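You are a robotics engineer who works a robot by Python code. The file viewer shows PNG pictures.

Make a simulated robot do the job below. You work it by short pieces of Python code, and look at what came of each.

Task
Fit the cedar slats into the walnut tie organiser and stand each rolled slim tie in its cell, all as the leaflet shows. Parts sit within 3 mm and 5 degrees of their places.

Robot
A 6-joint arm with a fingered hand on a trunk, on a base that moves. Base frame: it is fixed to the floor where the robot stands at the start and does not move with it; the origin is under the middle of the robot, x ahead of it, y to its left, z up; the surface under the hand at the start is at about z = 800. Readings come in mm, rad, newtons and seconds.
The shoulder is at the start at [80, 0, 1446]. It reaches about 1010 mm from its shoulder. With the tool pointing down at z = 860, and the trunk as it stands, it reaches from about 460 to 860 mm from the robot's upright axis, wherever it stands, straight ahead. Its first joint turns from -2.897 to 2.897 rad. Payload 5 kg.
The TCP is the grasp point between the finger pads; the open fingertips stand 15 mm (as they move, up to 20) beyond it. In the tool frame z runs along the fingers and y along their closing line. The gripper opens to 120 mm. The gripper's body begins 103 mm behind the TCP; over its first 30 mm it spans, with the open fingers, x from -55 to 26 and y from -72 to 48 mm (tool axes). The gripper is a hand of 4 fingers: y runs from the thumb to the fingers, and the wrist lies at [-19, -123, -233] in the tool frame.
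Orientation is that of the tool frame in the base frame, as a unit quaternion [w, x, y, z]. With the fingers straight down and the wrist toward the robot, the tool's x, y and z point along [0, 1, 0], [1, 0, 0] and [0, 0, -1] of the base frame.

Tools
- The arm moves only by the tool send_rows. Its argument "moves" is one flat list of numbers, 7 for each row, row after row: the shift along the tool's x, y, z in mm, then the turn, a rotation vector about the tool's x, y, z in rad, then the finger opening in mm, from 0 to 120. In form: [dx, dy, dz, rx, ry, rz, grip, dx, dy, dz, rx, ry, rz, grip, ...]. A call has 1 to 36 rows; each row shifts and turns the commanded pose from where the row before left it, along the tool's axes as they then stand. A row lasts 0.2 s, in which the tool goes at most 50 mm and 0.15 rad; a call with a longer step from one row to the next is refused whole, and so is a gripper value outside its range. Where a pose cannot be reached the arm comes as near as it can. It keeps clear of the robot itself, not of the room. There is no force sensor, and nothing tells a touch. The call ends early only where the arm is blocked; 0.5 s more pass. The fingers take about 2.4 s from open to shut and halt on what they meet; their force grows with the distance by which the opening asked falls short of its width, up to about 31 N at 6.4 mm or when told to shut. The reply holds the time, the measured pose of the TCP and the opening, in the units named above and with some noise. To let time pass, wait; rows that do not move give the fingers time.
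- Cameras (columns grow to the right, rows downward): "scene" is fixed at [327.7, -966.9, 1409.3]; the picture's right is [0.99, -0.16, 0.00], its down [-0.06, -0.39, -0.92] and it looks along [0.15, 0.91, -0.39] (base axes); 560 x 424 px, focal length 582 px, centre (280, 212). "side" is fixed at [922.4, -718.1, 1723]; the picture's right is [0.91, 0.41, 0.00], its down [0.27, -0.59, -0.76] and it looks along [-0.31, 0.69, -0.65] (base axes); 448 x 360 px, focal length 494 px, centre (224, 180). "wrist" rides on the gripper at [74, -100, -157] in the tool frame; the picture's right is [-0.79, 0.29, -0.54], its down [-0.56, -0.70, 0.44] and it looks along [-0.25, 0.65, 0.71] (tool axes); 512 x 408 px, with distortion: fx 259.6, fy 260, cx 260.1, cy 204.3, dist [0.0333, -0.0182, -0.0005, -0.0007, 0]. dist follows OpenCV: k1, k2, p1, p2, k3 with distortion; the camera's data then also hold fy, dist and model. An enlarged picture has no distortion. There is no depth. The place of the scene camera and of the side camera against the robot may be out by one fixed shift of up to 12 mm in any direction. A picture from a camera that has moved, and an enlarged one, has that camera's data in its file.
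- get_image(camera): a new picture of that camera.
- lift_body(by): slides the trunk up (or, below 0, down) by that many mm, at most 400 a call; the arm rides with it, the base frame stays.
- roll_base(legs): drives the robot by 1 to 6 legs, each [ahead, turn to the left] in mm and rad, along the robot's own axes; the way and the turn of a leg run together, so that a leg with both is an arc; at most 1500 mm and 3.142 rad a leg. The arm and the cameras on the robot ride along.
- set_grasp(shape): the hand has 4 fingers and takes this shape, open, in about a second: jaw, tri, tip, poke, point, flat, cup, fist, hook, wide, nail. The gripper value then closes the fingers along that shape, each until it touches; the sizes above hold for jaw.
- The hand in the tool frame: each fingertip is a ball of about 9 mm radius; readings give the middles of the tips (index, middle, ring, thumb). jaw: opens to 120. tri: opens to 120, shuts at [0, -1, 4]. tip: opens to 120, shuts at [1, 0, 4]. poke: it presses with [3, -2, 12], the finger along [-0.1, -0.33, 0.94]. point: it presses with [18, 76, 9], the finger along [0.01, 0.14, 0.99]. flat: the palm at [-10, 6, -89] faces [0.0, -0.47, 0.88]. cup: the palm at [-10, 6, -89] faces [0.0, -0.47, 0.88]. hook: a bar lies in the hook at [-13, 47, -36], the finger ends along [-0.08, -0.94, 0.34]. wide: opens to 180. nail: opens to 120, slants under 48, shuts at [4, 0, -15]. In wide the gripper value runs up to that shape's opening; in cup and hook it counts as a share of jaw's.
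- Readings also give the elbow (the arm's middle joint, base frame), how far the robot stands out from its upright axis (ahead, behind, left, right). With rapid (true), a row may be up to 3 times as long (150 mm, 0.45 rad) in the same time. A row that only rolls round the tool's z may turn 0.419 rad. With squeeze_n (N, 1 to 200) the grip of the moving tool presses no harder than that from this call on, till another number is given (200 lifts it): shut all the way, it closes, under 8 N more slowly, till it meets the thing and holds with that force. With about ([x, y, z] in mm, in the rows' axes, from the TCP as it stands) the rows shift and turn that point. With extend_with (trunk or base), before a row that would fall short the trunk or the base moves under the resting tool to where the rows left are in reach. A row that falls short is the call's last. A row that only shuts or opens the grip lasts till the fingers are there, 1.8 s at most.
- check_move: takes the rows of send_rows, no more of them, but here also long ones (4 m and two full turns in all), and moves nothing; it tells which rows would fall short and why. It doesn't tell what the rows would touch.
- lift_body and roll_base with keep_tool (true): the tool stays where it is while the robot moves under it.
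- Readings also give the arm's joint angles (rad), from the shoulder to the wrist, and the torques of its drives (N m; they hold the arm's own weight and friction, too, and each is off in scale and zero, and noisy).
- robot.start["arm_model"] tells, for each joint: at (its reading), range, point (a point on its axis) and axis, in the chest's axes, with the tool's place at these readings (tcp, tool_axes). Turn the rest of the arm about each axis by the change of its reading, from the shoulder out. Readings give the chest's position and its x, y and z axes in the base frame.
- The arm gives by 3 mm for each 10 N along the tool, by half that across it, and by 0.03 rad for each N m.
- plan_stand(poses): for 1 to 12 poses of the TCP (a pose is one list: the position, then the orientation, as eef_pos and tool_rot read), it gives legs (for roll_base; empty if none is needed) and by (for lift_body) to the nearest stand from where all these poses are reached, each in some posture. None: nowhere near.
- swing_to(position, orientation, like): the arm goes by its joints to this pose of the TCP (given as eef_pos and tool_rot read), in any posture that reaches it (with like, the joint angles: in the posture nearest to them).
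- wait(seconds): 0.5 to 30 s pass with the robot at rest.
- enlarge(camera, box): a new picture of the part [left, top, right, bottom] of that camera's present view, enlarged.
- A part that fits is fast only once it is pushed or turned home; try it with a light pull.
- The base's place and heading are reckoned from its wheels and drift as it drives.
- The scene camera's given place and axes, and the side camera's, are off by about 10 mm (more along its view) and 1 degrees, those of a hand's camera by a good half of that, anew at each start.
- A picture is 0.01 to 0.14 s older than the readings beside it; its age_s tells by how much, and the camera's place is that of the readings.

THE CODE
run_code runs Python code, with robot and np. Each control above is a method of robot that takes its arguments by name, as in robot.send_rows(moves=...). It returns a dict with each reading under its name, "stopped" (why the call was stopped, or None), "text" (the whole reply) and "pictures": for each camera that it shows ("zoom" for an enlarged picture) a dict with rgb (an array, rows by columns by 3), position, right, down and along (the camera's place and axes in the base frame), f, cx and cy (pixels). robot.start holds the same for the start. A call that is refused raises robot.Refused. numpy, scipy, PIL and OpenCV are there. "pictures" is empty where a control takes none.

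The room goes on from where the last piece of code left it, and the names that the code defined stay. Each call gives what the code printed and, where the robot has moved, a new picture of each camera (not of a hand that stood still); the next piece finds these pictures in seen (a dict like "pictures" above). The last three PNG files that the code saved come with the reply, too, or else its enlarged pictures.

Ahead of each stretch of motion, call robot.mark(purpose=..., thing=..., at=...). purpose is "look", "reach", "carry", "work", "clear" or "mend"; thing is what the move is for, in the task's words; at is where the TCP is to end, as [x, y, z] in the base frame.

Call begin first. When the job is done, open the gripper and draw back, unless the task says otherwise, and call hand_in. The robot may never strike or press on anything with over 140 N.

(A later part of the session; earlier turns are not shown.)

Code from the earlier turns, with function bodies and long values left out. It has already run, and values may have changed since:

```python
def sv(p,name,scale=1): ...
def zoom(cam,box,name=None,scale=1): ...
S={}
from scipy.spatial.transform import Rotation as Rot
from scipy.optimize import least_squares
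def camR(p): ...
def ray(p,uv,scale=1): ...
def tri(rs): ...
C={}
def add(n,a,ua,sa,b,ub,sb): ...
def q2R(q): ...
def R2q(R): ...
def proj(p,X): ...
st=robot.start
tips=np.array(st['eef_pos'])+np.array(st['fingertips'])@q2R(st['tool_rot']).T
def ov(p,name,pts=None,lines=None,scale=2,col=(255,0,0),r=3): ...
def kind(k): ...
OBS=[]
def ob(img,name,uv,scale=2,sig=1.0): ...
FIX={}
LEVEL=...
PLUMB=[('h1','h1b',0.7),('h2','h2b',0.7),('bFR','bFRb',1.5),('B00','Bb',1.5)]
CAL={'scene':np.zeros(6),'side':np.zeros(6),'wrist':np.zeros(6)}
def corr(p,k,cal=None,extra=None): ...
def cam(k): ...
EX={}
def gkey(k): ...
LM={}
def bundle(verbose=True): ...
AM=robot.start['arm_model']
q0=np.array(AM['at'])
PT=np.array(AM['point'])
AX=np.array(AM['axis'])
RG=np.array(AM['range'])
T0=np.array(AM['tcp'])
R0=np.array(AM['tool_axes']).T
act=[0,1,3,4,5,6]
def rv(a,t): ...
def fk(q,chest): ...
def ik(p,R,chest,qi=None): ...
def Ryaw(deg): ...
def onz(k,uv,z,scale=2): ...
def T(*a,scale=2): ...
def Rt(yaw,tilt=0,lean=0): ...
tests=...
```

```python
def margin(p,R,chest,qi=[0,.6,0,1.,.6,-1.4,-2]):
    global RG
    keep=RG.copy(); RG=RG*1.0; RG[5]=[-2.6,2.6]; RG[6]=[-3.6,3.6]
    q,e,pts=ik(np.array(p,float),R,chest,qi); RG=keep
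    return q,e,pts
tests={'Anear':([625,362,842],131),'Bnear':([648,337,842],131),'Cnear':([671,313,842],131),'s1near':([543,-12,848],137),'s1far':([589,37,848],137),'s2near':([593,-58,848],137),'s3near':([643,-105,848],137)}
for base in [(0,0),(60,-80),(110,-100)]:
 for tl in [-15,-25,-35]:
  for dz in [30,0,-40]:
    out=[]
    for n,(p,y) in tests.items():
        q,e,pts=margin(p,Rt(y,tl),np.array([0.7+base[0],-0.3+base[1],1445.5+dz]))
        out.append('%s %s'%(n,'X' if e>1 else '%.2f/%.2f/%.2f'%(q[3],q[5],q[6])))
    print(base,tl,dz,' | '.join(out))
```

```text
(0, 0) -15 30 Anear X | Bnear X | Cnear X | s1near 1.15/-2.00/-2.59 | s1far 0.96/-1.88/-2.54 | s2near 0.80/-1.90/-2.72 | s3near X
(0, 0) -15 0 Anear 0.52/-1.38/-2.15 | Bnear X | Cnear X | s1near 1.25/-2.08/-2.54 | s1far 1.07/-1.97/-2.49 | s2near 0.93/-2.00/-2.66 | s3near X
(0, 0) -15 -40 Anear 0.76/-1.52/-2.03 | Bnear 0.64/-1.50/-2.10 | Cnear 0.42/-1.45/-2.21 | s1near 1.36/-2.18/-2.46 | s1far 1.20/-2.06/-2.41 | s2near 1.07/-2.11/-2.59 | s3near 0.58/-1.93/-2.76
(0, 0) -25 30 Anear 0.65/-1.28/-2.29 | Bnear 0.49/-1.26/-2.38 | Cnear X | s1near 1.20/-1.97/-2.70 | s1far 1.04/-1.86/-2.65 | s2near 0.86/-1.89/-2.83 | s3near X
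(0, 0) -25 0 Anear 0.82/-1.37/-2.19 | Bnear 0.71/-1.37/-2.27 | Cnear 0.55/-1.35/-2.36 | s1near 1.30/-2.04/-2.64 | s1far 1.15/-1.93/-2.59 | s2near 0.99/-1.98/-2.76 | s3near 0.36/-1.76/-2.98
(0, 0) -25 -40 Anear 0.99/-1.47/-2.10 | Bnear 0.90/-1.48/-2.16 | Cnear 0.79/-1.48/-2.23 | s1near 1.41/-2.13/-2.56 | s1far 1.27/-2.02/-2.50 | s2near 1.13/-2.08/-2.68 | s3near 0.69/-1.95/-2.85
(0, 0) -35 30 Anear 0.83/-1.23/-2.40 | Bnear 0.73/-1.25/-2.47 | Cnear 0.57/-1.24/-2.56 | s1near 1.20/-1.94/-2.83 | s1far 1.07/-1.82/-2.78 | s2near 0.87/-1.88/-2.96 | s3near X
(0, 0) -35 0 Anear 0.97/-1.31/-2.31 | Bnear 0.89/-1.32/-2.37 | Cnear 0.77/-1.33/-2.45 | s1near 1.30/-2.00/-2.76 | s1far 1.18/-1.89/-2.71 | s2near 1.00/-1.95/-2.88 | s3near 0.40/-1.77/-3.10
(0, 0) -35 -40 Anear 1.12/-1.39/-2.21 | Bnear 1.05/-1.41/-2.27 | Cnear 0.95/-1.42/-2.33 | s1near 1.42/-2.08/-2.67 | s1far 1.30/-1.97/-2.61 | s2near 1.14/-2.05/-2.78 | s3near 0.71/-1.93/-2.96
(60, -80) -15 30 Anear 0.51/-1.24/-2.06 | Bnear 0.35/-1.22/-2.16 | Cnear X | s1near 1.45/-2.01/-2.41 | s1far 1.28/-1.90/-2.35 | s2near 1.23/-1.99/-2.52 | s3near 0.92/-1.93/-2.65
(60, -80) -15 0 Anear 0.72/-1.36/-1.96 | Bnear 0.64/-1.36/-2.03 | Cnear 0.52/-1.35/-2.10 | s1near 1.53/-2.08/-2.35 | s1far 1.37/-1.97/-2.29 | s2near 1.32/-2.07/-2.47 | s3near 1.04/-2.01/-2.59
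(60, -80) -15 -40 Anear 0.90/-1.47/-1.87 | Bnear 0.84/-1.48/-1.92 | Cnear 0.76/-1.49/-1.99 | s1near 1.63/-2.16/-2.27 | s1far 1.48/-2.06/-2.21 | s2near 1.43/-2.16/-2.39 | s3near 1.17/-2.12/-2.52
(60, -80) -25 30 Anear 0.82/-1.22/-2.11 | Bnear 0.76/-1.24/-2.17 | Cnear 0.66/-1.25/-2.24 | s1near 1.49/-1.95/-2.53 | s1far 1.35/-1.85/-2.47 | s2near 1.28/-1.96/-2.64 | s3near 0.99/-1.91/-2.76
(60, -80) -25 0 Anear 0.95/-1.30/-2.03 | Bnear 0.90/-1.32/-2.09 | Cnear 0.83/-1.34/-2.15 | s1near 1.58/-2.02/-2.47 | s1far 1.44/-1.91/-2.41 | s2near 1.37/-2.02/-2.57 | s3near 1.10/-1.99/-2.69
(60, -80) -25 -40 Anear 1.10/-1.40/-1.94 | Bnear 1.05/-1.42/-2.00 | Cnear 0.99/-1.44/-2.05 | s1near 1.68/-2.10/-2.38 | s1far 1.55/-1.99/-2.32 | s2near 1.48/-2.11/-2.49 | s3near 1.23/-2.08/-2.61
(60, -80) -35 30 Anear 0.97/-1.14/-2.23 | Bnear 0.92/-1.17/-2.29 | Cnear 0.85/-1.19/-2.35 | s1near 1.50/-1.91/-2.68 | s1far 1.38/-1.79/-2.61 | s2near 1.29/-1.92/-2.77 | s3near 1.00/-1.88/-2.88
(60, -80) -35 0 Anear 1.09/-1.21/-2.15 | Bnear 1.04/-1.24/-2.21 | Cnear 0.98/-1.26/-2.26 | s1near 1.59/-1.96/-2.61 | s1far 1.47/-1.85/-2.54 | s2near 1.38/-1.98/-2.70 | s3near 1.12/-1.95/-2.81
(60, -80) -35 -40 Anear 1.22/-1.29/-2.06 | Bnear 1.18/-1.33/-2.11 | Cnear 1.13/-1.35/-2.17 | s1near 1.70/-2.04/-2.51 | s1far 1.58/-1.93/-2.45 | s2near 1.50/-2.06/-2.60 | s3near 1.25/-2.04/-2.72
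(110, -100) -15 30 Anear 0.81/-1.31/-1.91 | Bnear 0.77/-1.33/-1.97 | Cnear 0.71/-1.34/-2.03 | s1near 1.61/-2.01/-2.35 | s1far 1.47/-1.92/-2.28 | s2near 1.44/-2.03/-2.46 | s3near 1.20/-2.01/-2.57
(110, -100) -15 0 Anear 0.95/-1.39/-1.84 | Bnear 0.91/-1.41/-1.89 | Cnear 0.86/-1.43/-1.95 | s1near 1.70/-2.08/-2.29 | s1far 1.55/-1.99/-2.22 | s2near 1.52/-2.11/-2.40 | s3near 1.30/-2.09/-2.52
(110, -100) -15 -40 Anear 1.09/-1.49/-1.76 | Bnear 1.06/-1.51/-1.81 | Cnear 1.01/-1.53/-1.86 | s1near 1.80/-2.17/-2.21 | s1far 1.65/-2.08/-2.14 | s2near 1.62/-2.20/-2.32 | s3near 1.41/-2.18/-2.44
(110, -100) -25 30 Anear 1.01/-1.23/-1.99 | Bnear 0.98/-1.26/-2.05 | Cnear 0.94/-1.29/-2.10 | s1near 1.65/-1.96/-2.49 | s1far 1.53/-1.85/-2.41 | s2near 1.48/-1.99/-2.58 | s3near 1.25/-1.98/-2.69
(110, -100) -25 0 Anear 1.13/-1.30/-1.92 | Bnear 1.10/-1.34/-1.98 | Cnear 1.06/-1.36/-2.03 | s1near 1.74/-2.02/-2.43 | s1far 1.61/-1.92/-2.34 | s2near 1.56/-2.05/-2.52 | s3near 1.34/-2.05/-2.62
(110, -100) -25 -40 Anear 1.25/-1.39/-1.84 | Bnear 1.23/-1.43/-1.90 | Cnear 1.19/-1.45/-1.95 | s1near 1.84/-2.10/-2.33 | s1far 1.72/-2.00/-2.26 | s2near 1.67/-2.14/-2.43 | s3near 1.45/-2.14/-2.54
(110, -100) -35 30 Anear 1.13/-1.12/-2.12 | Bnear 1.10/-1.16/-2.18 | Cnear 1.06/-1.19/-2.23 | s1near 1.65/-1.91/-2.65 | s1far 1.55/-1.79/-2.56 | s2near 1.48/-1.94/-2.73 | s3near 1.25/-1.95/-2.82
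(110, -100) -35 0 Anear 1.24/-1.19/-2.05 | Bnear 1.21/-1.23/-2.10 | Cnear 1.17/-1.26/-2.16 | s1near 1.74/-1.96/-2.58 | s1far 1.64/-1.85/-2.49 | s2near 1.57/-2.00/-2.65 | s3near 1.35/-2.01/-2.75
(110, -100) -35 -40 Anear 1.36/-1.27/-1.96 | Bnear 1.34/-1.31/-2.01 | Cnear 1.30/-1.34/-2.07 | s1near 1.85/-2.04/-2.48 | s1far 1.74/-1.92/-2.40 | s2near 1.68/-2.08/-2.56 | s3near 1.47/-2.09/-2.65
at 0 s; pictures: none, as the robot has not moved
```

```python
from scipy.spatial.transform import Slerp
CMD={'p':np.array([540.,467.2,1104.4]),'R':Ryaw(0),'g':120.}
LAST={'r':robot.start}
def plan(wps,v=42.,w=0.13,acc=14.,start=None):
    """wps: dicts p,R,g,(r blend radius),(v speed mm/row on the leg to it)"""
    c=start or CMD
    P=[c['p']];Rs=[c['R']];G=[c['g']];V=[v];B=[0]
    for k in wps:
        P.append(np.array(k.get('p',P[-1]),float));Rs.append(k.get('R',Rs[-1]));G.append(k.get('g',G[-1]));V.append(k.get('v',v));B.append(k.get('r',40))
    P=np.array(P);n=len(P)-1
    sl=Slerp(np.arange(n+1),Rot.from_matrix(np.array(Rs)))
    L=np.maximum(np.linalg.norm(np.diff(P,axis=0),axis=1),1e-6)
    ts=np.linspace(0,n,n*400+1); pos=np.array([np.interp(ts,np.arange(n+1),P[:,j]) for j in range(3)]).T
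    for i in range(1,n):
        r=min(B[i],0.49*L[i-1],0.49*L[i])
        if r<0.5: continue
        ta,tb=i-r/L[i-1],i+r/L[i]; a=P[i]+(P[i-1]-P[i])*r/L[i-1]; b=P[i]+(P[i+1]-P[i])*r/L[i]
        m=(ts>=ta)&(ts<=tb); s=np.interp(ts[m],[ta,i,tb],[0,.5,1])[:,None]
        pos[m]=(1-s)**2*a+2*s*(1-s)*P[i]+s**2*b
    rot=sl(ts); g=np.interp(ts,np.arange(n+1),G)
    dp=np.linalg.norm(np.diff(pos,axis=0),axis=1); dr=(rot[:-1].inv()*rot[1:]).magnitude()
    ds=np.maximum.reduce([dp,dr*v/w,np.abs(np.diff(g))*v/11,np.full_like(dp,1e-6)])
    vm=np.array(V)[np.minimum(np.floor(ts[:-1]).astype(int)+1,n)]*ds/np.maximum(dp,1e-9); vm=np.minimum(vm,v)
    vv=np.r_[1.5,np.minimum(vm[:-1],vm[1:]),1.5]
    for i in range(len(ds)): vv[i+1]=min(vv[i+1],np.sqrt(vv[i]**2+2*acc*ds[i]))
    for i in range(len(ds))[::-1]: vv[i]=min(vv[i],np.sqrt(vv[i+1]**2+2*acc*ds[i]))
    t=np.r_[0,np.cumsum(2*ds/(vv[:-1]+vv[1:]))]; N=max(1,int(np.ceil(t[-1])))
    tq=np.interp(np.linspace(0,t[-1],N+1)[1:],t,ts); tq[-1]=n
    return [(np.array([np.interp(x,ts,pos[:,j]) for j in range(3)]),sl(x).as_matrix(),float(np.interp(x,ts,g))) for x in tq]
def torows(poses,c=None):
    c=c or CMD; p,R=c['p'],c['R']; rows=[]
    for pp,RR,g in poses:
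        rows+=list(R.T@(pp-p))+list(Rot.from_matrix(R.T@RR).as_rotvec())+[float(np.clip(g,0,120))]; p,R=pp,RR
    return [float(x) for x in rows]
def meas(r=None):
    r=r or LAST['r']; return np.array(r['eef_pos'],float),q2R(r['tool_rot'])
def report(r):
    LAST['r']=r; p,R=meas(r)
    print('t',r['time_s'],'stopped',r['stopped'],'pos',p,'err',p-CMD['p'],'rot err mrad',(1000*Rot.from_matrix(R@CMD['R'].T).as_rotvec()).round(1),'grip',r['gripper_width'],'chest z',r['chest position'][2])
    print('   tips',r['fingertips'],'q',r['joint angles'])
def run(poses,**kw):
    for i in range(0,len(poses),36):
        ch=poses[i:i+36]; r=robot.send_rows(moves=torows(ch),**kw)
        CMD['p'],CMD['R'],CMD['g']=ch[-1]
        if r['stopped']: print(r['text']); break
    report(r); return r
def go(wps,v=42.,w=0.13,acc=14.,**kw): return run(plan(wps,v,w,acc),**kw)
def check(poses):
    r=robot.check_move(moves=torows(poses[:36])); print(len(poses),'rows:',r['text'][:600])
def armpath(poses,every=3):
    q=np.array(LAST['r']['joint angles']); ch=np.array(LAST['r']['chest position'])
    for i,(p,R,g) in enumerate(poses):
        q,e,pts=ik(p,R,ch,q)
        if i%every==0 or i==len(poses)-1 or e>1: print(i,p.round(),round(g),'e',round(e,1),q[act],'elb',pts[2].round(),'wr',pts[4].round())
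Lc=np.mean([LM[n] for n in ['L00','L10','L01','L11']],0); d=LM['L01']+LM['L11']-LM['L00']-LM['L10']; Lyaw=np.degrees(np.arctan2(d[1],d[0]))-90
print(Lc,Lyaw)
RL=Rt(Lyaw,10); hov=Lc-30*Ryaw(Lyaw)[:,0]+[0,0,45]
path=plan([dict(p=[425,440,1085],R=Rt(22,6),g=75,r=70),dict(p=hov+[0,0,70],R=RL,g=45,r=40),dict(p=hov,R=RL,g=36)])
armpath(path); check(path)
robot.mark(purpose='reach',thing='long cedar slat',at=list(map(float,hov)))
r=robot.set_grasp(shape='tri'); report(r)
```

```text
[369.92 472.03 852.26] 37.88223261555652
0 [ 535.  466. 1104.] 118 e 0.0 [-0.93  0.64  1.65 -0.51 -1.82  0.66] elb [ 244.  218. 1141.] wr [ 412.  443. 1336.]
3 [ 473.  451. 1093.] 94 e 0.0 [-0.95  0.48  1.91 -0.38 -1.83  0.54] elb [ 210.  180. 1102.] wr [ 361.  391. 1325.]
6 [ 410.  444. 1035.] 62 e 0.0 [-0.95  0.26  2.05 -0.16 -1.67  0.42] elb [ 165.  116. 1063.] wr [ 326.  341. 1264.]
9 [388. 448. 925.] 40 e 0.0 [-0.92  0.11  1.89 -0.02 -1.33  0.32] elb [ 131.   67. 1045.] wr [ 328.  326. 1151.]
11 [388. 448. 897.] 36 e 0.0 [-0.92  0.09  1.82 -0.02 -1.25  0.32] elb [ 127.   61. 1044.] wr [ 328.  326. 1123.]
12 rows: every row is in reach
fingertips at the last pose, as now bent (base frame): [[437.0, 498.0, 894.0], [451.0, 481.0, 889.0], [465.0, 464.0, 891.0], [334.0, 407.0, 895.0]]
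t 0.9 stopped None pos [ 539.8  467.2 1104.4] err [-0.2  0.   0. ] rot err mrad [0. 0. 0.] grip 118.4 chest z 1445.5
   tips [[11.7, 68.6, 3.8], [-10.5, 69.4, 5.1], [-32.2, -7.2, -62.9], [0.4, -69.9, 1.7]] q [-0.925, 0.651, 0.0, 1.627, -0.518, -1.817, 0.677]
at 1 s; pictures: scene, wrist, side
```

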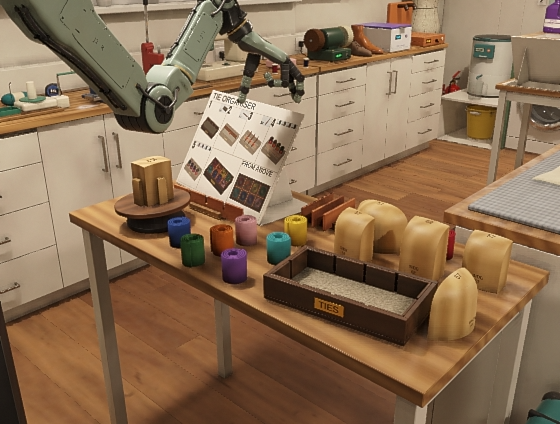

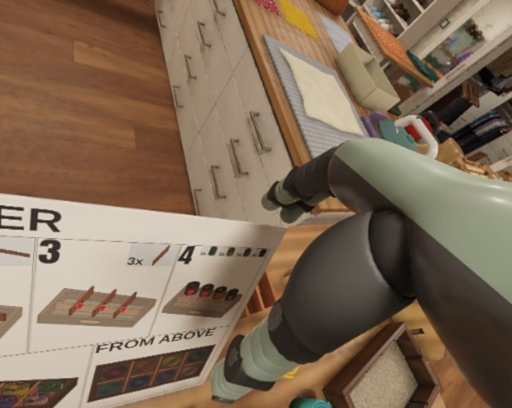

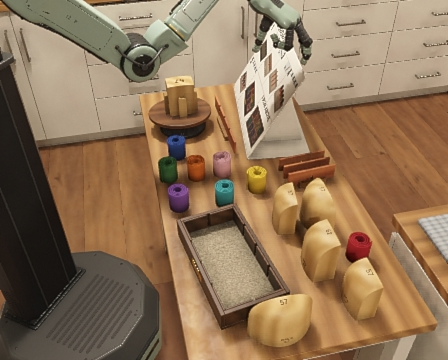

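```python
r=run(path)
def snap(tag):
    for c in ['wrist']:
        S[tag+'_full']=r['pictures'][c] if c in r['pictures'] else robot.get_image(camera=c)['pictures'][c]
def zat(camname,X,half,key,name=None,scale=2):
    """enlarge around the world point X"""
    full=robot.get_image(camera=camname)['pictures'][camname] if camname=='wrist' else robot.start['pictures'][camname]
    u,v=proj(corr(full,camname),np.array(X,float))[0]
    H,W=full['rgb'].shape[:2]; hw=half; hh=half*H/W
    u=np.clip(u,hw,W-hw); v=np.clip(v,hh,H-hh)
    S[key]=zoom(camname,[int(round(u-hw)),int(round(v-hh)),int(round(u+hw)),int(round(v+hh))],name,scale)
    return S[key]
zat('scene',hov+[0,0,20],70,'h1_scene','a.png'); zat('side',hov+[0,0,40],70,'h1_side','b.png',2.5)
S['h1_w']=zoom('wrist',[0,0,512,408],'c.png',2)
```

```text
t 3.8 stopped None pos [389.1 450.3 896. ] err [ 0.76  1.95 -1.26] rot err mrad [-0.9 -0.  -3.3] grip 34.1 chest z 1445.5
   tips [[12.0, 21.9, 4.7], [-10.8, 24.1, 2.7], [-32.8, -8.3, -66.9], [1.2, -20.3, 2.8]] q [-0.923, 0.094, 0.0, 1.82, -0.026, -1.25, 0.321]
at 4 s; pictures: scene, wrist, side, a.png, b.png, c.png
```

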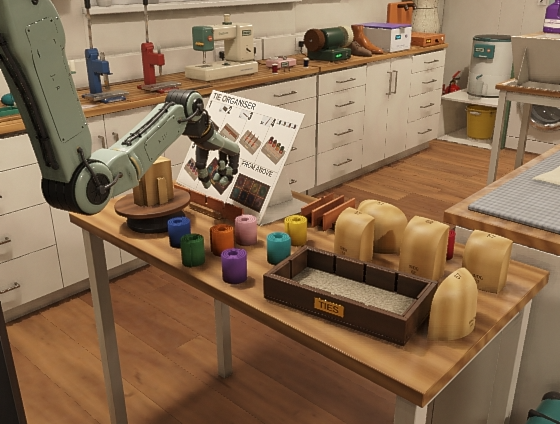

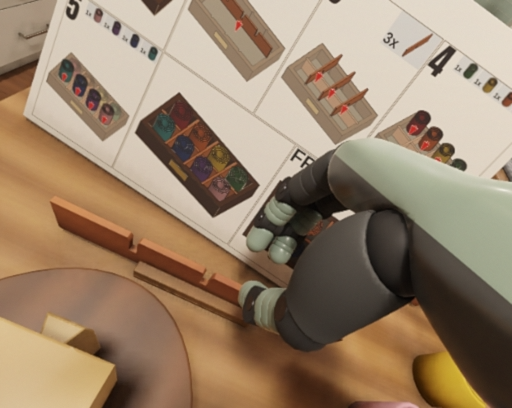

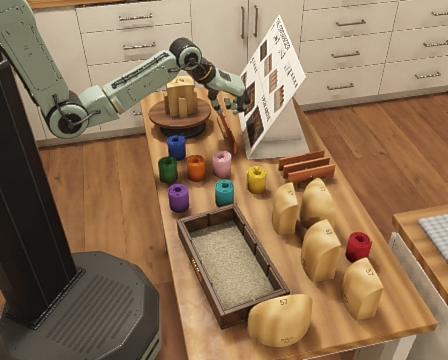

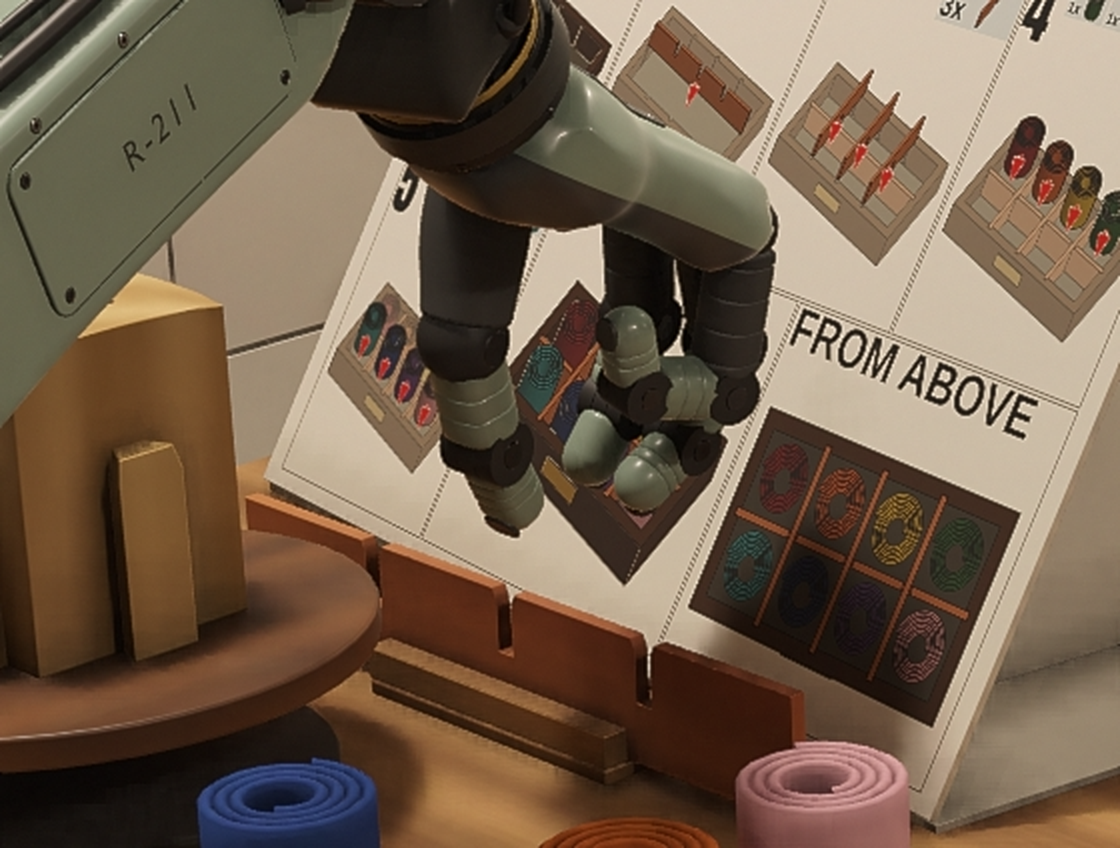

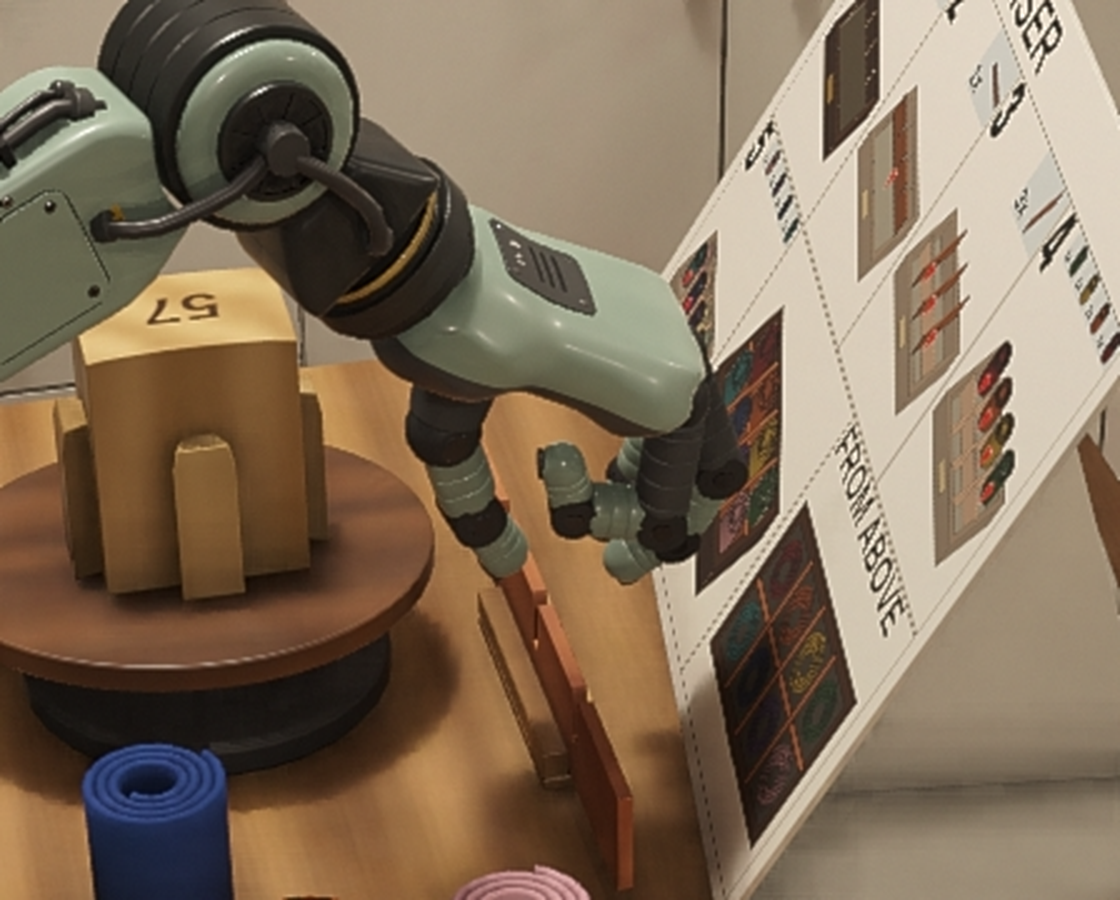

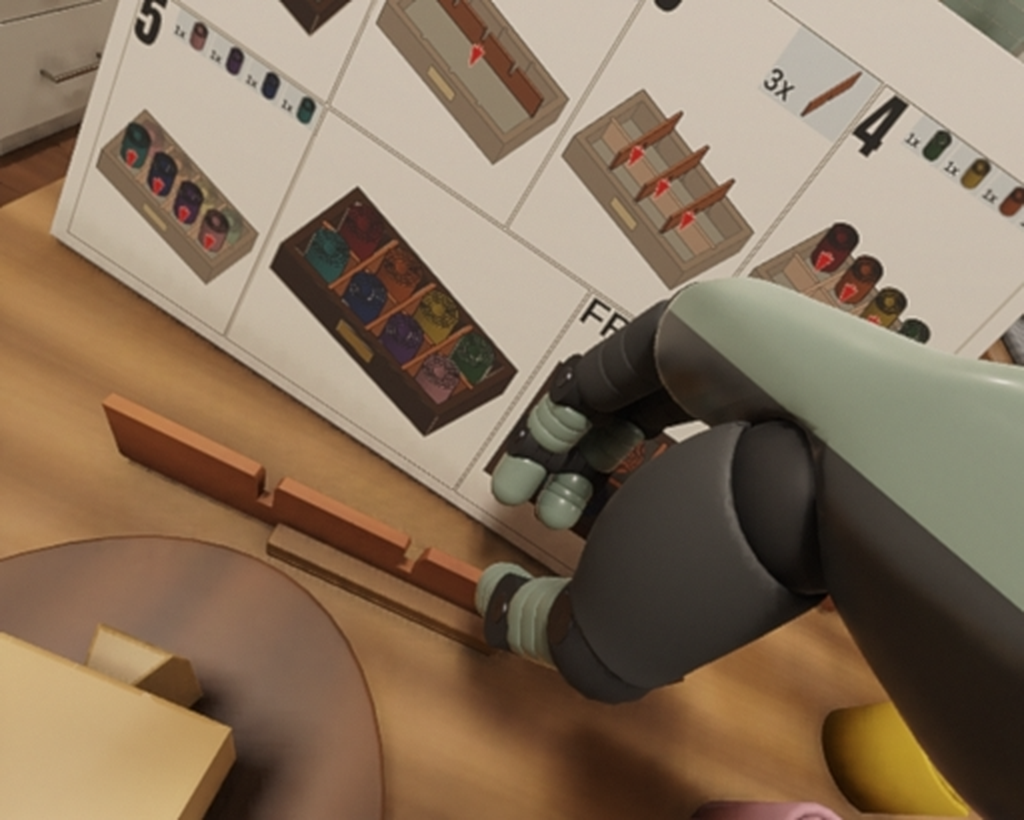

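```python
def readings(n=6):
    P=[];Rr=[];Tp=[]
    for i in range(n):
        x=robot.get_image(camera='wrist')
        w=x['pictures']['wrist']; P.append(w['position']); Rr.append(camR(w))
    print(x.keys()); print(np.array(P)); print(Rot.from_matrix(np.array(Rr)@Rr[0].T).as_rotvec()*1000)
readings()
S['h1_wa']=zoom('wrist',[40,180,160,276],'a.png',2)
S['h1_wb']=zoom('wrist',[185,215,305,311],'b.png',2)
S['h1_sc']=zoom('scene',[175,145,268,215],'c.png',2)
for k in ['h1_w','h1_wa','h1_wb']: print(S[k]['position'])
```

```text
dict_keys(['stopped', 'text', 'taken', 'pictures'])
[[ 279.5  423.  1064. ]
 [ 279.5  423.  1064. ]
 [ 279.5  423.  1064. ]
 [ 279.5  423.  1064. ]
 [ 279.5  423.  1064. ]
 [ 279.5  423.  1064. ]]
[[ 0. -0.  0.]
 [ 0. -0.  0.]
 [ 0. -0.  0.]
 [ 0. -0.  0.]
 [ 0. -0.  0.]
 [ 0. -0.  0.]]
[ 279.5  423.  1064. ]
[ 279.5  423.  1064. ]
[ 279.5  423.  1064. ]
at 4 s; pictures: a.png, b.png, c.png
```

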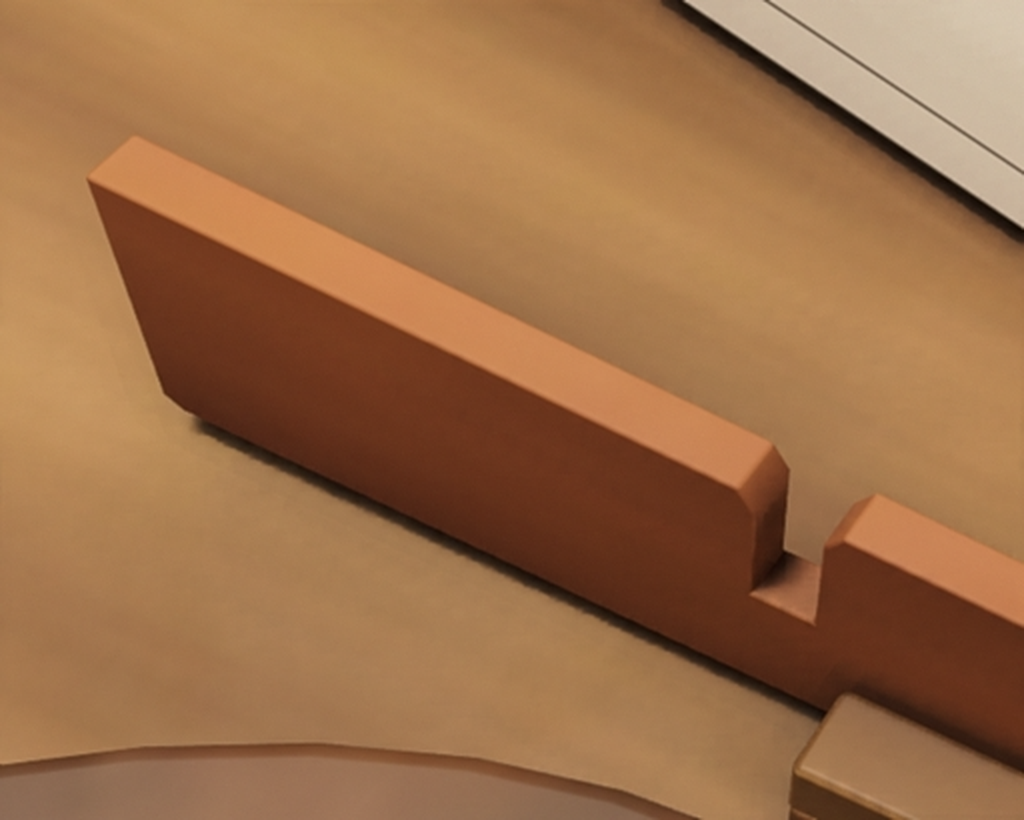

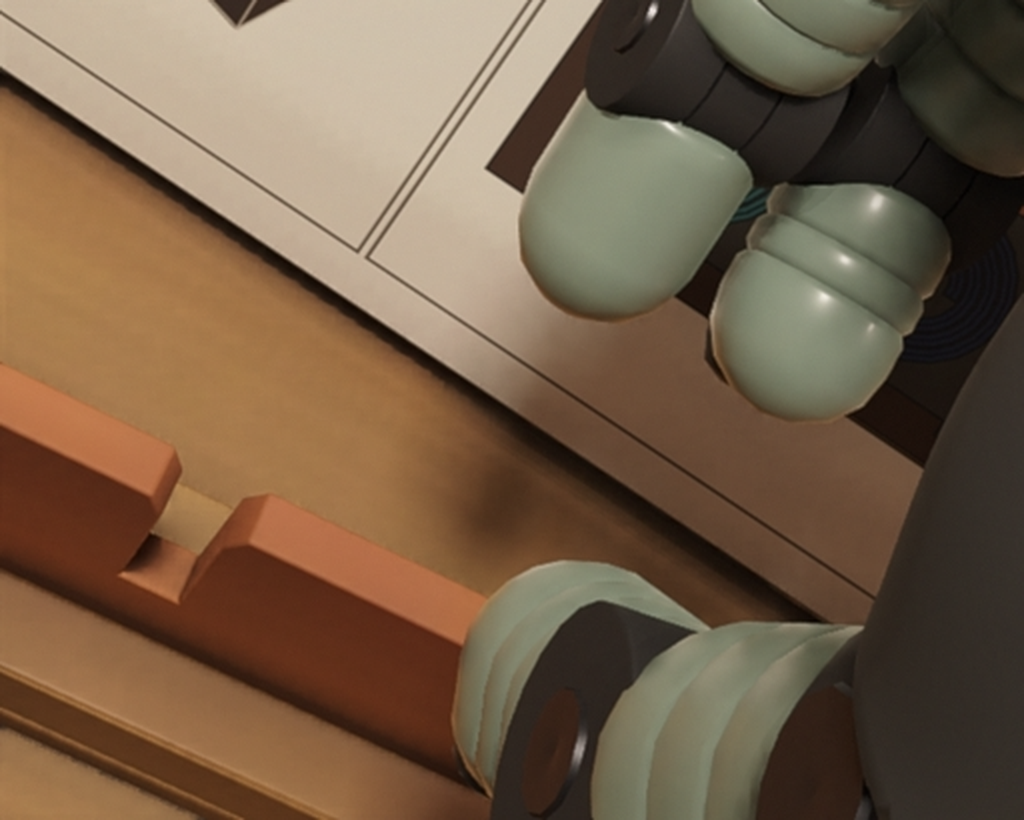

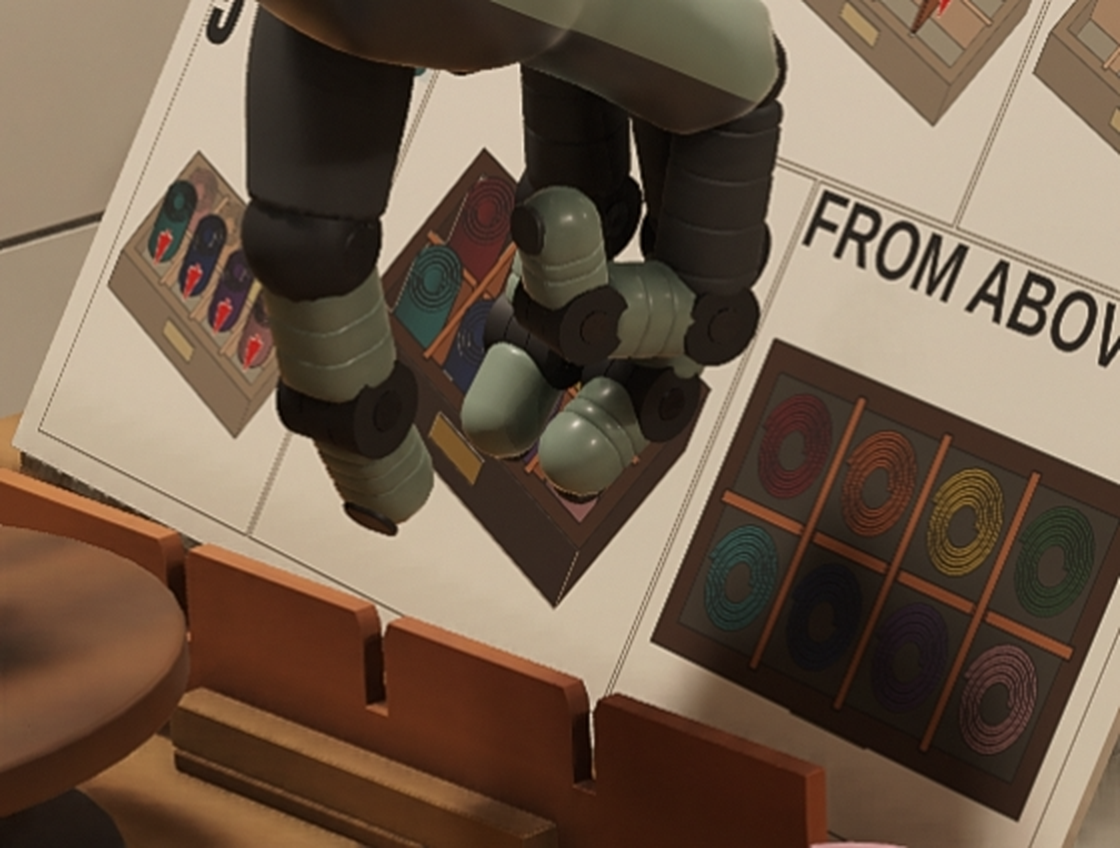

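```python
def addtips(tag):
    p,R=meas(); t=p+np.array(LAST['r']['fingertips'])@R.T
    for i,n in enumerate(['idx','mid','ring','th']): FIX[n+tag]=t[i]
addtips('1')
def obs(img,d,scale=2,sig=1.0):
    for n,uv in d.items(): ob(img,n,uv,scale,sig)
obs('h1_wa',dict(L01=(88,180),L11=(135,135),n1a=(736,488),n1b=(770,441),n1c=(843,542),n1d=(876,494)))
obs('h1_wb',dict(n2a=(150,497),n2b=(172,447),n2c=(246,545),n2d=(270,494),n2e=(120,574),n2f=(179,603),faBL=(486,168),drB=(238,26)))
obs('h1_wb',dict(idx1=(607,235),mid1=(805,328)),sig=2)
obs('long_scene',dict(n2a=(478,311),n2b=(496,303),n2c=(509,322),n2d=(526,315),n2e=(487,405),n2f=(508,414),n1a=(278,238),n1b=(297,231),n1c=(311,249),n1d=(325,242),faTL=(895,37),faBL=(771,339),drB=(677,305)))
obs('long_side',dict(n1a=(361,154),n1b=(376,152),n1c=(368,172),n1d=(384,170),n2a=(409,271),n2b=(425,268),n2c=(416,289),n2d=(433,287),faTL=(762,153),faBL=(636,336),faBR=(691,601),drB=(618,275)))
obs('h1_sc',dict(faTL=(775,338),faBL=(651,640),faBR=(1019,819)))
obs('h1_sc',dict(idx1=(503,415),mid1=(581,452),ring1=(557,228)),sig=2)
obs('h1_side',dict(mid1=(625,562),ring1=(563,465),th1=(505,556)),2.5,sig=1.5)
obs('h1_w',dict(h2=(233,730),lfBL=(50,231)))
LEVEL[0][0].extend(['n1a','n1b','n1c','n1d','n2a','n2b','n2c','n2d'])
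old={k:v.copy() for k,v in LM.items()}
bundle(False)
for n in ['L00','L10','L01','L11','n1a','n1c','n2a','n2c','n2e','n2f','A00','C10','bFL','bBR','tFL','tBR']: print(n,LM[n].round(1),(LM[n]-old.get(n,LM[n])).round(1))
p,R=meas(); w=S['h1_w']; print('cam in tool',R.T@(w['position']-p)); w=S['w0_box']; print(q2R(st['tool_rot']).T@(w['position']-np.array(st['eef_pos'])))
for n,a,b in [('thIP',(510,456),(474,524)),('thMP',(490,345),(440,440)),('midDIP',(703,452),None)]:
    if b: X,e=T('h1_scene',a,'h1_side',b+(2.5,)); print(n,R.T@(X-p),e)
o,d=ray(cam('h1_sc'),(664,405),2); o=R.T@(o-p); d=R.T@d; print('mid DIP',o+d*(-20-o[0])/d[0])
o,d=ray(cam('h1_sc'),(391,408),2); o=R.T@(o-p); d=R.T@d; print('th IP',o+d*(-10-o[0])/d[0])
```

```text
cost 32.607267248529425 194
scene [ -6.26  10.96 -10.88   7.86   7.55  10.53] [6.39 3.55 4.32 2.31 4.17 1.78]
side [  1.75   2.92   9.04  -2.22 -11.49   5.01] [5.41 3.59 4.34 2.3  3.47 3.24]
wrist [-1.09 -9.58  3.21  3.3   6.92 12.28] [0.84 1.01 1.   3.43 3.25 3.46]
(np.float64(279.5), np.float64(423.0), np.float64(1064.0)) [ 0.1  -0.43  0.05  1.11  0.52 -0.09]
(np.float64(439.0), np.float64(541.1), np.float64(1262.5)) [-0.11  0.34 -0.03 -0.96 -0.3   0.4 ]
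L00 [451.4 364.  850.2] [ 0.   1.2 -2.1]
L10 [455.7 367.7 850.1] [ 0.1  1.2 -2.1]
L01 [283.9 582.3 850.1] [-0.4  4.6 -2.1]
L11 [288.3 586.  850.3] [-0.   4.8 -2.1]
n1a [322.7 532.3 850.1] [0. 0. 0.]
n1c [329.4 523.4 850.1] [0. 0. 0.]
n2a [364.4 478.3 849.8] [0. 0. 0.]
n2c [370.8 469.6 850. ] [0. 0. 0.]
n2e [365.6 476.7 828. ] [0. 0. 0.]
n2f [369.9 471.1 827.8] [0. 0. 0.]
A00 [600.9 340.9 849.9] [ 0.6  0.1 -2. ]
C10 [750.2 381.4 850.1] [ 1.5  0.1 -2.1]
bFL [453.7   9.3 856.2] [-1.3 -1.3 -2.6]
bBR [774.6 -78.9 855.9] [-0.5 -3.3 -2.7]
tFL [  0.2 550.6 798.7] [-2.   6.  -2.6]
tBR [1075.7   11.8  798.7] [ 1.  -4.1 -2.7]
cam in tool [  73.77 -103.51 -157.56]
[  73.9 -100.9 -158.1]
thIP [-11.67 -36.29 -24.69] [0.69 0.69]
thMP [-13.1  -49.69 -68.06] [1.54 1.54]
mid DIP [-20.    38.43  -8.46]
th IP [-10.   -31.82 -23.04]
at 4 s; pictures: none, as the robot has not moved
```

```python
w=r['pictures'].get('wrist'); 
if w: p,R=meas(r); print('reply pic',w['position'],R.T@(w['position']-p))
for i in range(2):
    r=robot.wait(seconds=0.5); report(r)
    w=robot.get_image(camera='wrist')['pictures']['wrist']; p,R=meas(r); print(w['position'],R.T@(w['position']-p),r['tool_rot']); print(np.round(R.T@camR(w),4)*1000)
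print(q2R(st['tool_rot']).T@camR(st['pictures']['wrist'])*1000)
```

```text
t 4.3 stopped None pos [389.1 450.2 896.1] err [ 0.76  1.85 -1.16] rot err mrad [ 0.9 -0.9 -3.4] grip 36.7 chest z 1445.5
   tips [[10.9, 26.2, 4.6], [-12.4, 27.0, 2.9], [-33.1, -8.7, -64.9], [0.8, -28.2, 3.0]] q [-0.923, 0.094, 0.0, 1.82, -0.026, -1.25, 0.323]
[ 279.4  423.  1064.1] [  74.06 -103.23 -157.66] [-0.078, 0.439, 0.894, 0.039]
[[-788.1 -560.9 -253.7]
 [ 288.5 -700.5  652.6]
 [-543.8  441.1  713.9]]
t 4.8 stopped None pos [389.1 450.1 896.1] err [ 0.76  1.75 -1.16] rot err mrad [ 0.9 -0.9 -3.4] grip 36.7 chest z 1445.5
   tips [[10.9, 26.2, 4.6], [-12.4, 27.0, 2.9], [-33.1, -8.7, -64.9], [0.8, -28.2, 3.0]] q [-0.923, 0.094, 0.0, 1.82, -0.026, -1.25, 0.323]
[ 279.4  422.9 1064.1] [  74.06 -103.23 -157.66] [-0.078, 0.439, 0.894, 0.039]
[[-788.1 -560.9 -253.7]
 [ 288.6 -700.6  652.5]
 [-543.8  441.   714. ]]
[[-789.3 -559.7 -252.5]
 [ 288.9 -701.4  651.7]
 [-541.8  441.5  715.3]]
at 5 s; pictures: scene, wrist, side
```

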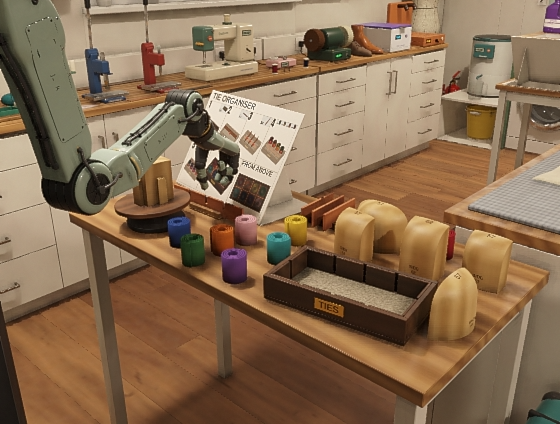

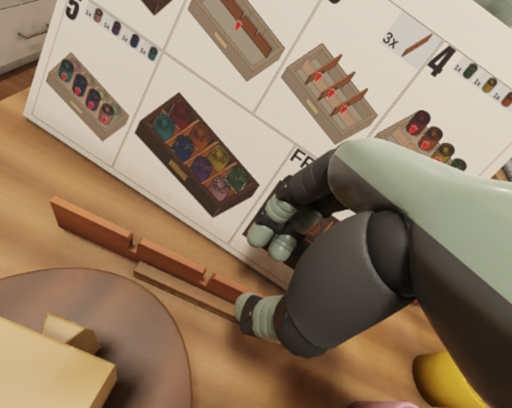

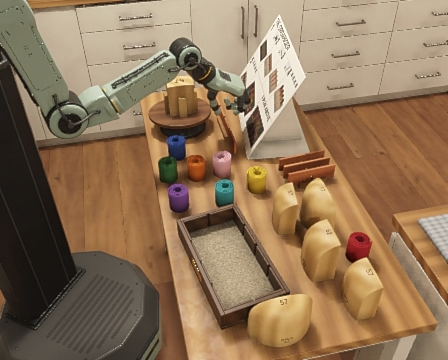

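```python
MP=np.array([73.9,-100.9,-158.1]); MR=Ryaw(0).T@camR(st['pictures']['wrist']); U,_,Vt=np.linalg.svd(MR); MR=U@Vt
def toolR_from_cam(w):
    U,_,Vt=np.linalg.svd(camR(w)); return U@Vt@MR.T
POSE={}  # tag -> dict(p eef, R, pc from camera, tips)
def addpose(tag,rd,w):
    R=toolR_from_cam(w); POSE[tag]=dict(p=np.array(rd['eef_pos'],float),R=R,pc=np.array(w['position'])-R@MP,tips=np.array(rd['fingertips']),cp=np.array(w['position']),cmd=CMD['p'].copy())
addpose('0',st,S['w0_box']); addpose('1',dict(eef_pos=[389.1,450.2,896.1],fingertips=[[12.0,21.9,4.7],[-10.8,24.1,2.7],[-32.8,-8.3,-66.9],[1.2,-20.3,2.8]]),S['h1_w'])
def ptag(k):
    return min(POSE,key=lambda t:np.linalg.norm(POSE[t]['cp']-S[k]['position']))
DP={}; MODE=['p']
def tool(tag,dp=None):
    P=POSE[tag]; d=DP.get(tag,np.zeros(6)) if dp is None else dp
    return P[MODE[0]]+d[:3],Rot.from_rotvec(d[3:]/1000).as_matrix()@P['R']
def wcam(p,tag,cal,dp=None):
    tp,tR=tool(tag,dp); c=cal['wrist']; q=dict(p)
    q['position']=tp+tR@(MP+MR@c[:3]); q['right'],q['down'],q['along']=(tR@MR@Rot.from_rotvec(c[3:]/1000).as_matrix()).T
    return q
def cam(k): return wcam(S[k],ptag(k),CAL) if kind(k)=='wrist' else corr(S[k],kind(k))
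TIP={n+t:(t,i) for t in POSE for i,n in enumerate(['idx','mid','ring','th'])}
DIST=[]
def bundle(sp=1.0,sr=2.0,show=()):
    for t in POSE:
        for i,n in enumerate(['idx','mid','ring','th']): TIP[n+t]=(t,i)
    imgs=sorted({o[0] for o in OBS}); kd={k:kind(k) for k in imgs}; gk={k:(ptag(k) if kd[k]=='wrist' else None) for k in imgs}
    names=sorted({o[1] for o in OBS})
    names=[n for n in names if n in TIP or len({(kd[o[0]],gk[o[0]]) for o in OBS if o[1]==n})>=2]
    ob_=[o for o in OBS if o[1] in names]; imgs=sorted({o[0] for o in ob_})
    X0=[tool(TIP[n][0])[0]+tool(TIP[n][0])[1]@POSE[TIP[n][0]]['tips'][TIP[n][1]] if n in TIP else (LM[n] if n in LM else tri([ray(cam(o[0]),o[2]) for o in ob_ if o[1]==n])[0]) for n in names]
    gs=sorted(POSE); idx={n:i for i,n in enumerate(names)}
    by={k:(np.array([idx[o[1]] for o in ob_ if o[0]==k]),np.array([o[2] for o in ob_ if o[0]==k]),np.array([o[3] for o in ob_ if o[0]==k])) for k in imgs}
    def un(x): return {'scene':x[0:6],'side':x[6:12],'wrist':x[12:18]},{g:x[18+6*i:24+6*i] for i,g in enumerate(gs)},x[18+6*len(gs):].reshape(-1,3)
    def res(x):
        cal,ex,X=un(x); r=[]; base={}
        for k in imgs:
            ii,uv,sg=by[k]; key=(kd[k],gk[k])
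            if key not in base: base[key]=wcam(S[k],gk[k],cal,ex[gk[k]]) if kd[k]=='wrist' else corr(S[k],kd[k],cal)
            c=dict(base[key]); c['f'],c['cx'],c['cy']=S[k]['f'],S[k]['cx'],S[k]['cy']; c.pop('fy',None)
            r.append(((proj(c,X[ii])-uv)/sg[:,None]).ravel())
        r.append(cal['scene']/[12,12,18,15,15,15]); r.append(cal['side']/[12,12,18,15,15,15]); r.append(cal['wrist']/[6,6,8,10,10,10])
        tl={g:tool(g,ex[g]) for g in gs}
        for g in gs: r.append(ex[g]/[sp,sp,sp,sr,sr,sr])
        for n in names:
            if n in TIP: t,i=TIP[n]; r.append((X[idx[n]]-tl[t][0]-tl[t][1]@POSE[t]['tips'][i])/0.5)
        for L,s in LEVEL:
            z=np.array([X[idx[n],2] for n in L if n in idx])
            if len(z)>1: r.append((z-z.mean())/s)
        for a,b,s in PLUMB: r.append((X[idx[a],:2]-X[idx[b],:2])/s)
        return np.concatenate(r)
    x0=np.r_[CAL['scene'],CAL['side'],CAL['wrist'],np.ravel([DP.get(g,np.zeros(6)) for g in gs]),np.ravel(X0)]
    s=least_squares(res,x0,loss='soft_l1',f_scale=1.5,max_nfev=25)
    cal,ex,X=un(s.x); CAL.update(cal); DP.update(ex)
    old=dict(LM)
    for n in names: LM[n]=X[idx[n]]
    sd=np.sqrt(np.diag(np.linalg.inv(s.jac.T@s.jac)))
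    print('cost',round(s.cost,1),len(s.fun)-len(s.x))
    for k in CAL: print(k,CAL[k])
    for g in gs: print('pose',g,ex[g],'cam-eef',POSE[g]['pc']-POSE[g]['p'])
    for n in show: print(n,LM[n].round(1),(LM[n]-old.get(n,LM[n])).round(1),un(sd)[2][idx[n]].round(1))
    for o in ob_:
        e=proj(cam(o[0]),LM[o[1]])[0]-o[2]
        if np.linalg.norm(e)>2*o[3]: print('  bad',o[0],o[1],e)
for m in ['pc','p']:
    MODE[0]=m; print('MODE',m); bundle(0.3,1.0,['L00','L01','n2a','bFL','bBR','tFL'])
```

```text
MODE pc
cost 28.5 194
scene [ -6.67   9.82 -17.02   6.33   7.51  10.46]
side [  2.7    1.62   3.46  -3.96 -13.13   5.57]
wrist [-1.57 -9.25  1.96  1.7   7.48 11.22]
pose 0 [-0.01  0.   -0.11  0.09 -0.06  0.09] cam-eef [ 0. -0. -0.]
pose 1 [ 0.01  0.    0.12 -0.08 -0.17 -0.03] cam-eef [-1.59 -1.33 -0.33]
L00 [450.5 363.  849.5] [-1.  -1.  -0.6] [0.7 1.1 0.8]
L01 [282.4 581.6 849.4] [-1.6 -0.8 -0.7] [0.9 1.2 0.8]
n2a [363.1 477.2 849.2] [-1.3 -1.1 -0.6] [0.5 0.6 0.7]
bFL [452.8   7.2 856. ] [-0.9 -2.1 -0.2] [2.  2.  1.2]
bBR [775.1 -81.2 855.7] [ 0.4 -2.3 -0.1] [2.3 2.4 1.2]
tFL [ -2.3 549.1 798.2] [-2.4 -1.4 -0.6] [1.6 2.8 1.4]
MODE p
cost 29.1 194
scene [-7.78 10.64 -9.11  7.86  8.43 10.97]
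side [  0.42   2.52  10.78  -2.14 -10.59   5.69]
wrist [-1.55 -8.95  2.4   2.87  7.62 13.65]
pose 0 [ 0.1   0.05 -0.13  0.13 -0.12  0.05] cam-eef [ 0. -0. -0.]
pose 1 [-0.09 -0.05  0.14 -0.11 -0.17 -0.  ] cam-eef [-1.59 -1.33 -0.33]
L00 [451.3 364.3 850.4] [0.9 1.4 0.9] [0.7 1.1 0.8]
L01 [284.2 582.7 850.3] [1.9 1.2 0.9] [0.9 1.2 0.8]
n2a [364.5 478.5 850. ] [1.4 1.4 0.9] [0.5 0.6 0.7]
bFL [453.3   9.8 856.5] [0.4 2.7 0.5] [2.1 2.  1.2]
bBR [773.7 -78.6 856.2] [-1.4  2.6  0.5] [2.3 2.4 1.2]
tFL [  0.8 551.2 799. ] [3.  2.1 0.9] [1.6 2.8 1.4]
at 5 s; pictures: none, as the robot has not moved
```

```python
MODE[0]='p'; bundle(1.0,2.0,['L00'])
Lc=np.mean([LM[n] for n in ['L00','L10','L01','L11']],0); d=LM['L01']+LM['L11']-LM['L00']-LM['L10']; Lyaw=np.degrees(np.arctan2(d[1],d[0]))-90
print(Lc,Lyaw,np.linalg.norm(d)/2)
tp,tR=tool('1'); off=tp-CMD['p']; dR=tR@CMD['R'].T; print(off,Rot.from_matrix(dR).as_rotvec()*1000)
Rw=Ryaw(Lyaw); tgt=Lc-32*Rw[:,0]+0.7*Rw[:,1]+[0,0,-8.5]
RL=dR.T@Rt(Lyaw,10)
robot.mark(purpose='reach',thing='long cedar slat',at=list(map(float,tgt)))
path=plan([dict(p=tgt-off,R=RL,g=24)],v=22,acc=10)
path.append((path[-1][0],path[-1][1],0.))
r=run(path,squeeze_n=20)
zat('scene',tgt+[0,0,20],47,'g_scene','a.png'); zat('side',tgt+[0,0,30],45,'g_side','b.png',2.5)
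S['g_w']=zoom('wrist',[40,150,320,373],'c.png',2)
```

```text
cost 27.7 194
scene [-7.34  9.07 -7.26  7.01  8.07 10.91]
side [  2.41   0.97  12.58  -2.94 -11.95   5.92]
wrist [-1.54 -9.2   2.98  1.28  7.73 12.21]
pose 0 [ 0.3   0.36 -0.6   0.23 -0.39  0.24] cam-eef [ 0. -0. -0.]
pose 1 [-0.25 -0.35  0.7  -0.27 -0.43 -0.11] cam-eef [-1.59 -1.33 -0.33]
L00 [451.4 364.3 850.7] [0.  0.  0.3] [1.  1.3 1.2]
[370.03 475.04 850.69] 37.46577246960241 274.3279669188687
[ 0.51  1.5  -0.46] [-0.36 -3.25 -2.88]
t 7.8 stopped None pos [390.4 449.7 842.3] err [ 0.85  1.13 -0.35] rot err mrad [ 1.2  2.2 -0.4] grip 1.4 chest z 1445.5
   tips [[11.6, 9.6, 5.2], [-12.2, 9.5, 4.1], [-31.9, -8.1, -71.3], [0.2, -9.5, 3.5]] q [-0.918, 0.079, 0.0, 1.681, -0.017, -1.1, 0.323]
at 8 s; pictures: scene, wrist, side, a.png, b.png, c.png
```

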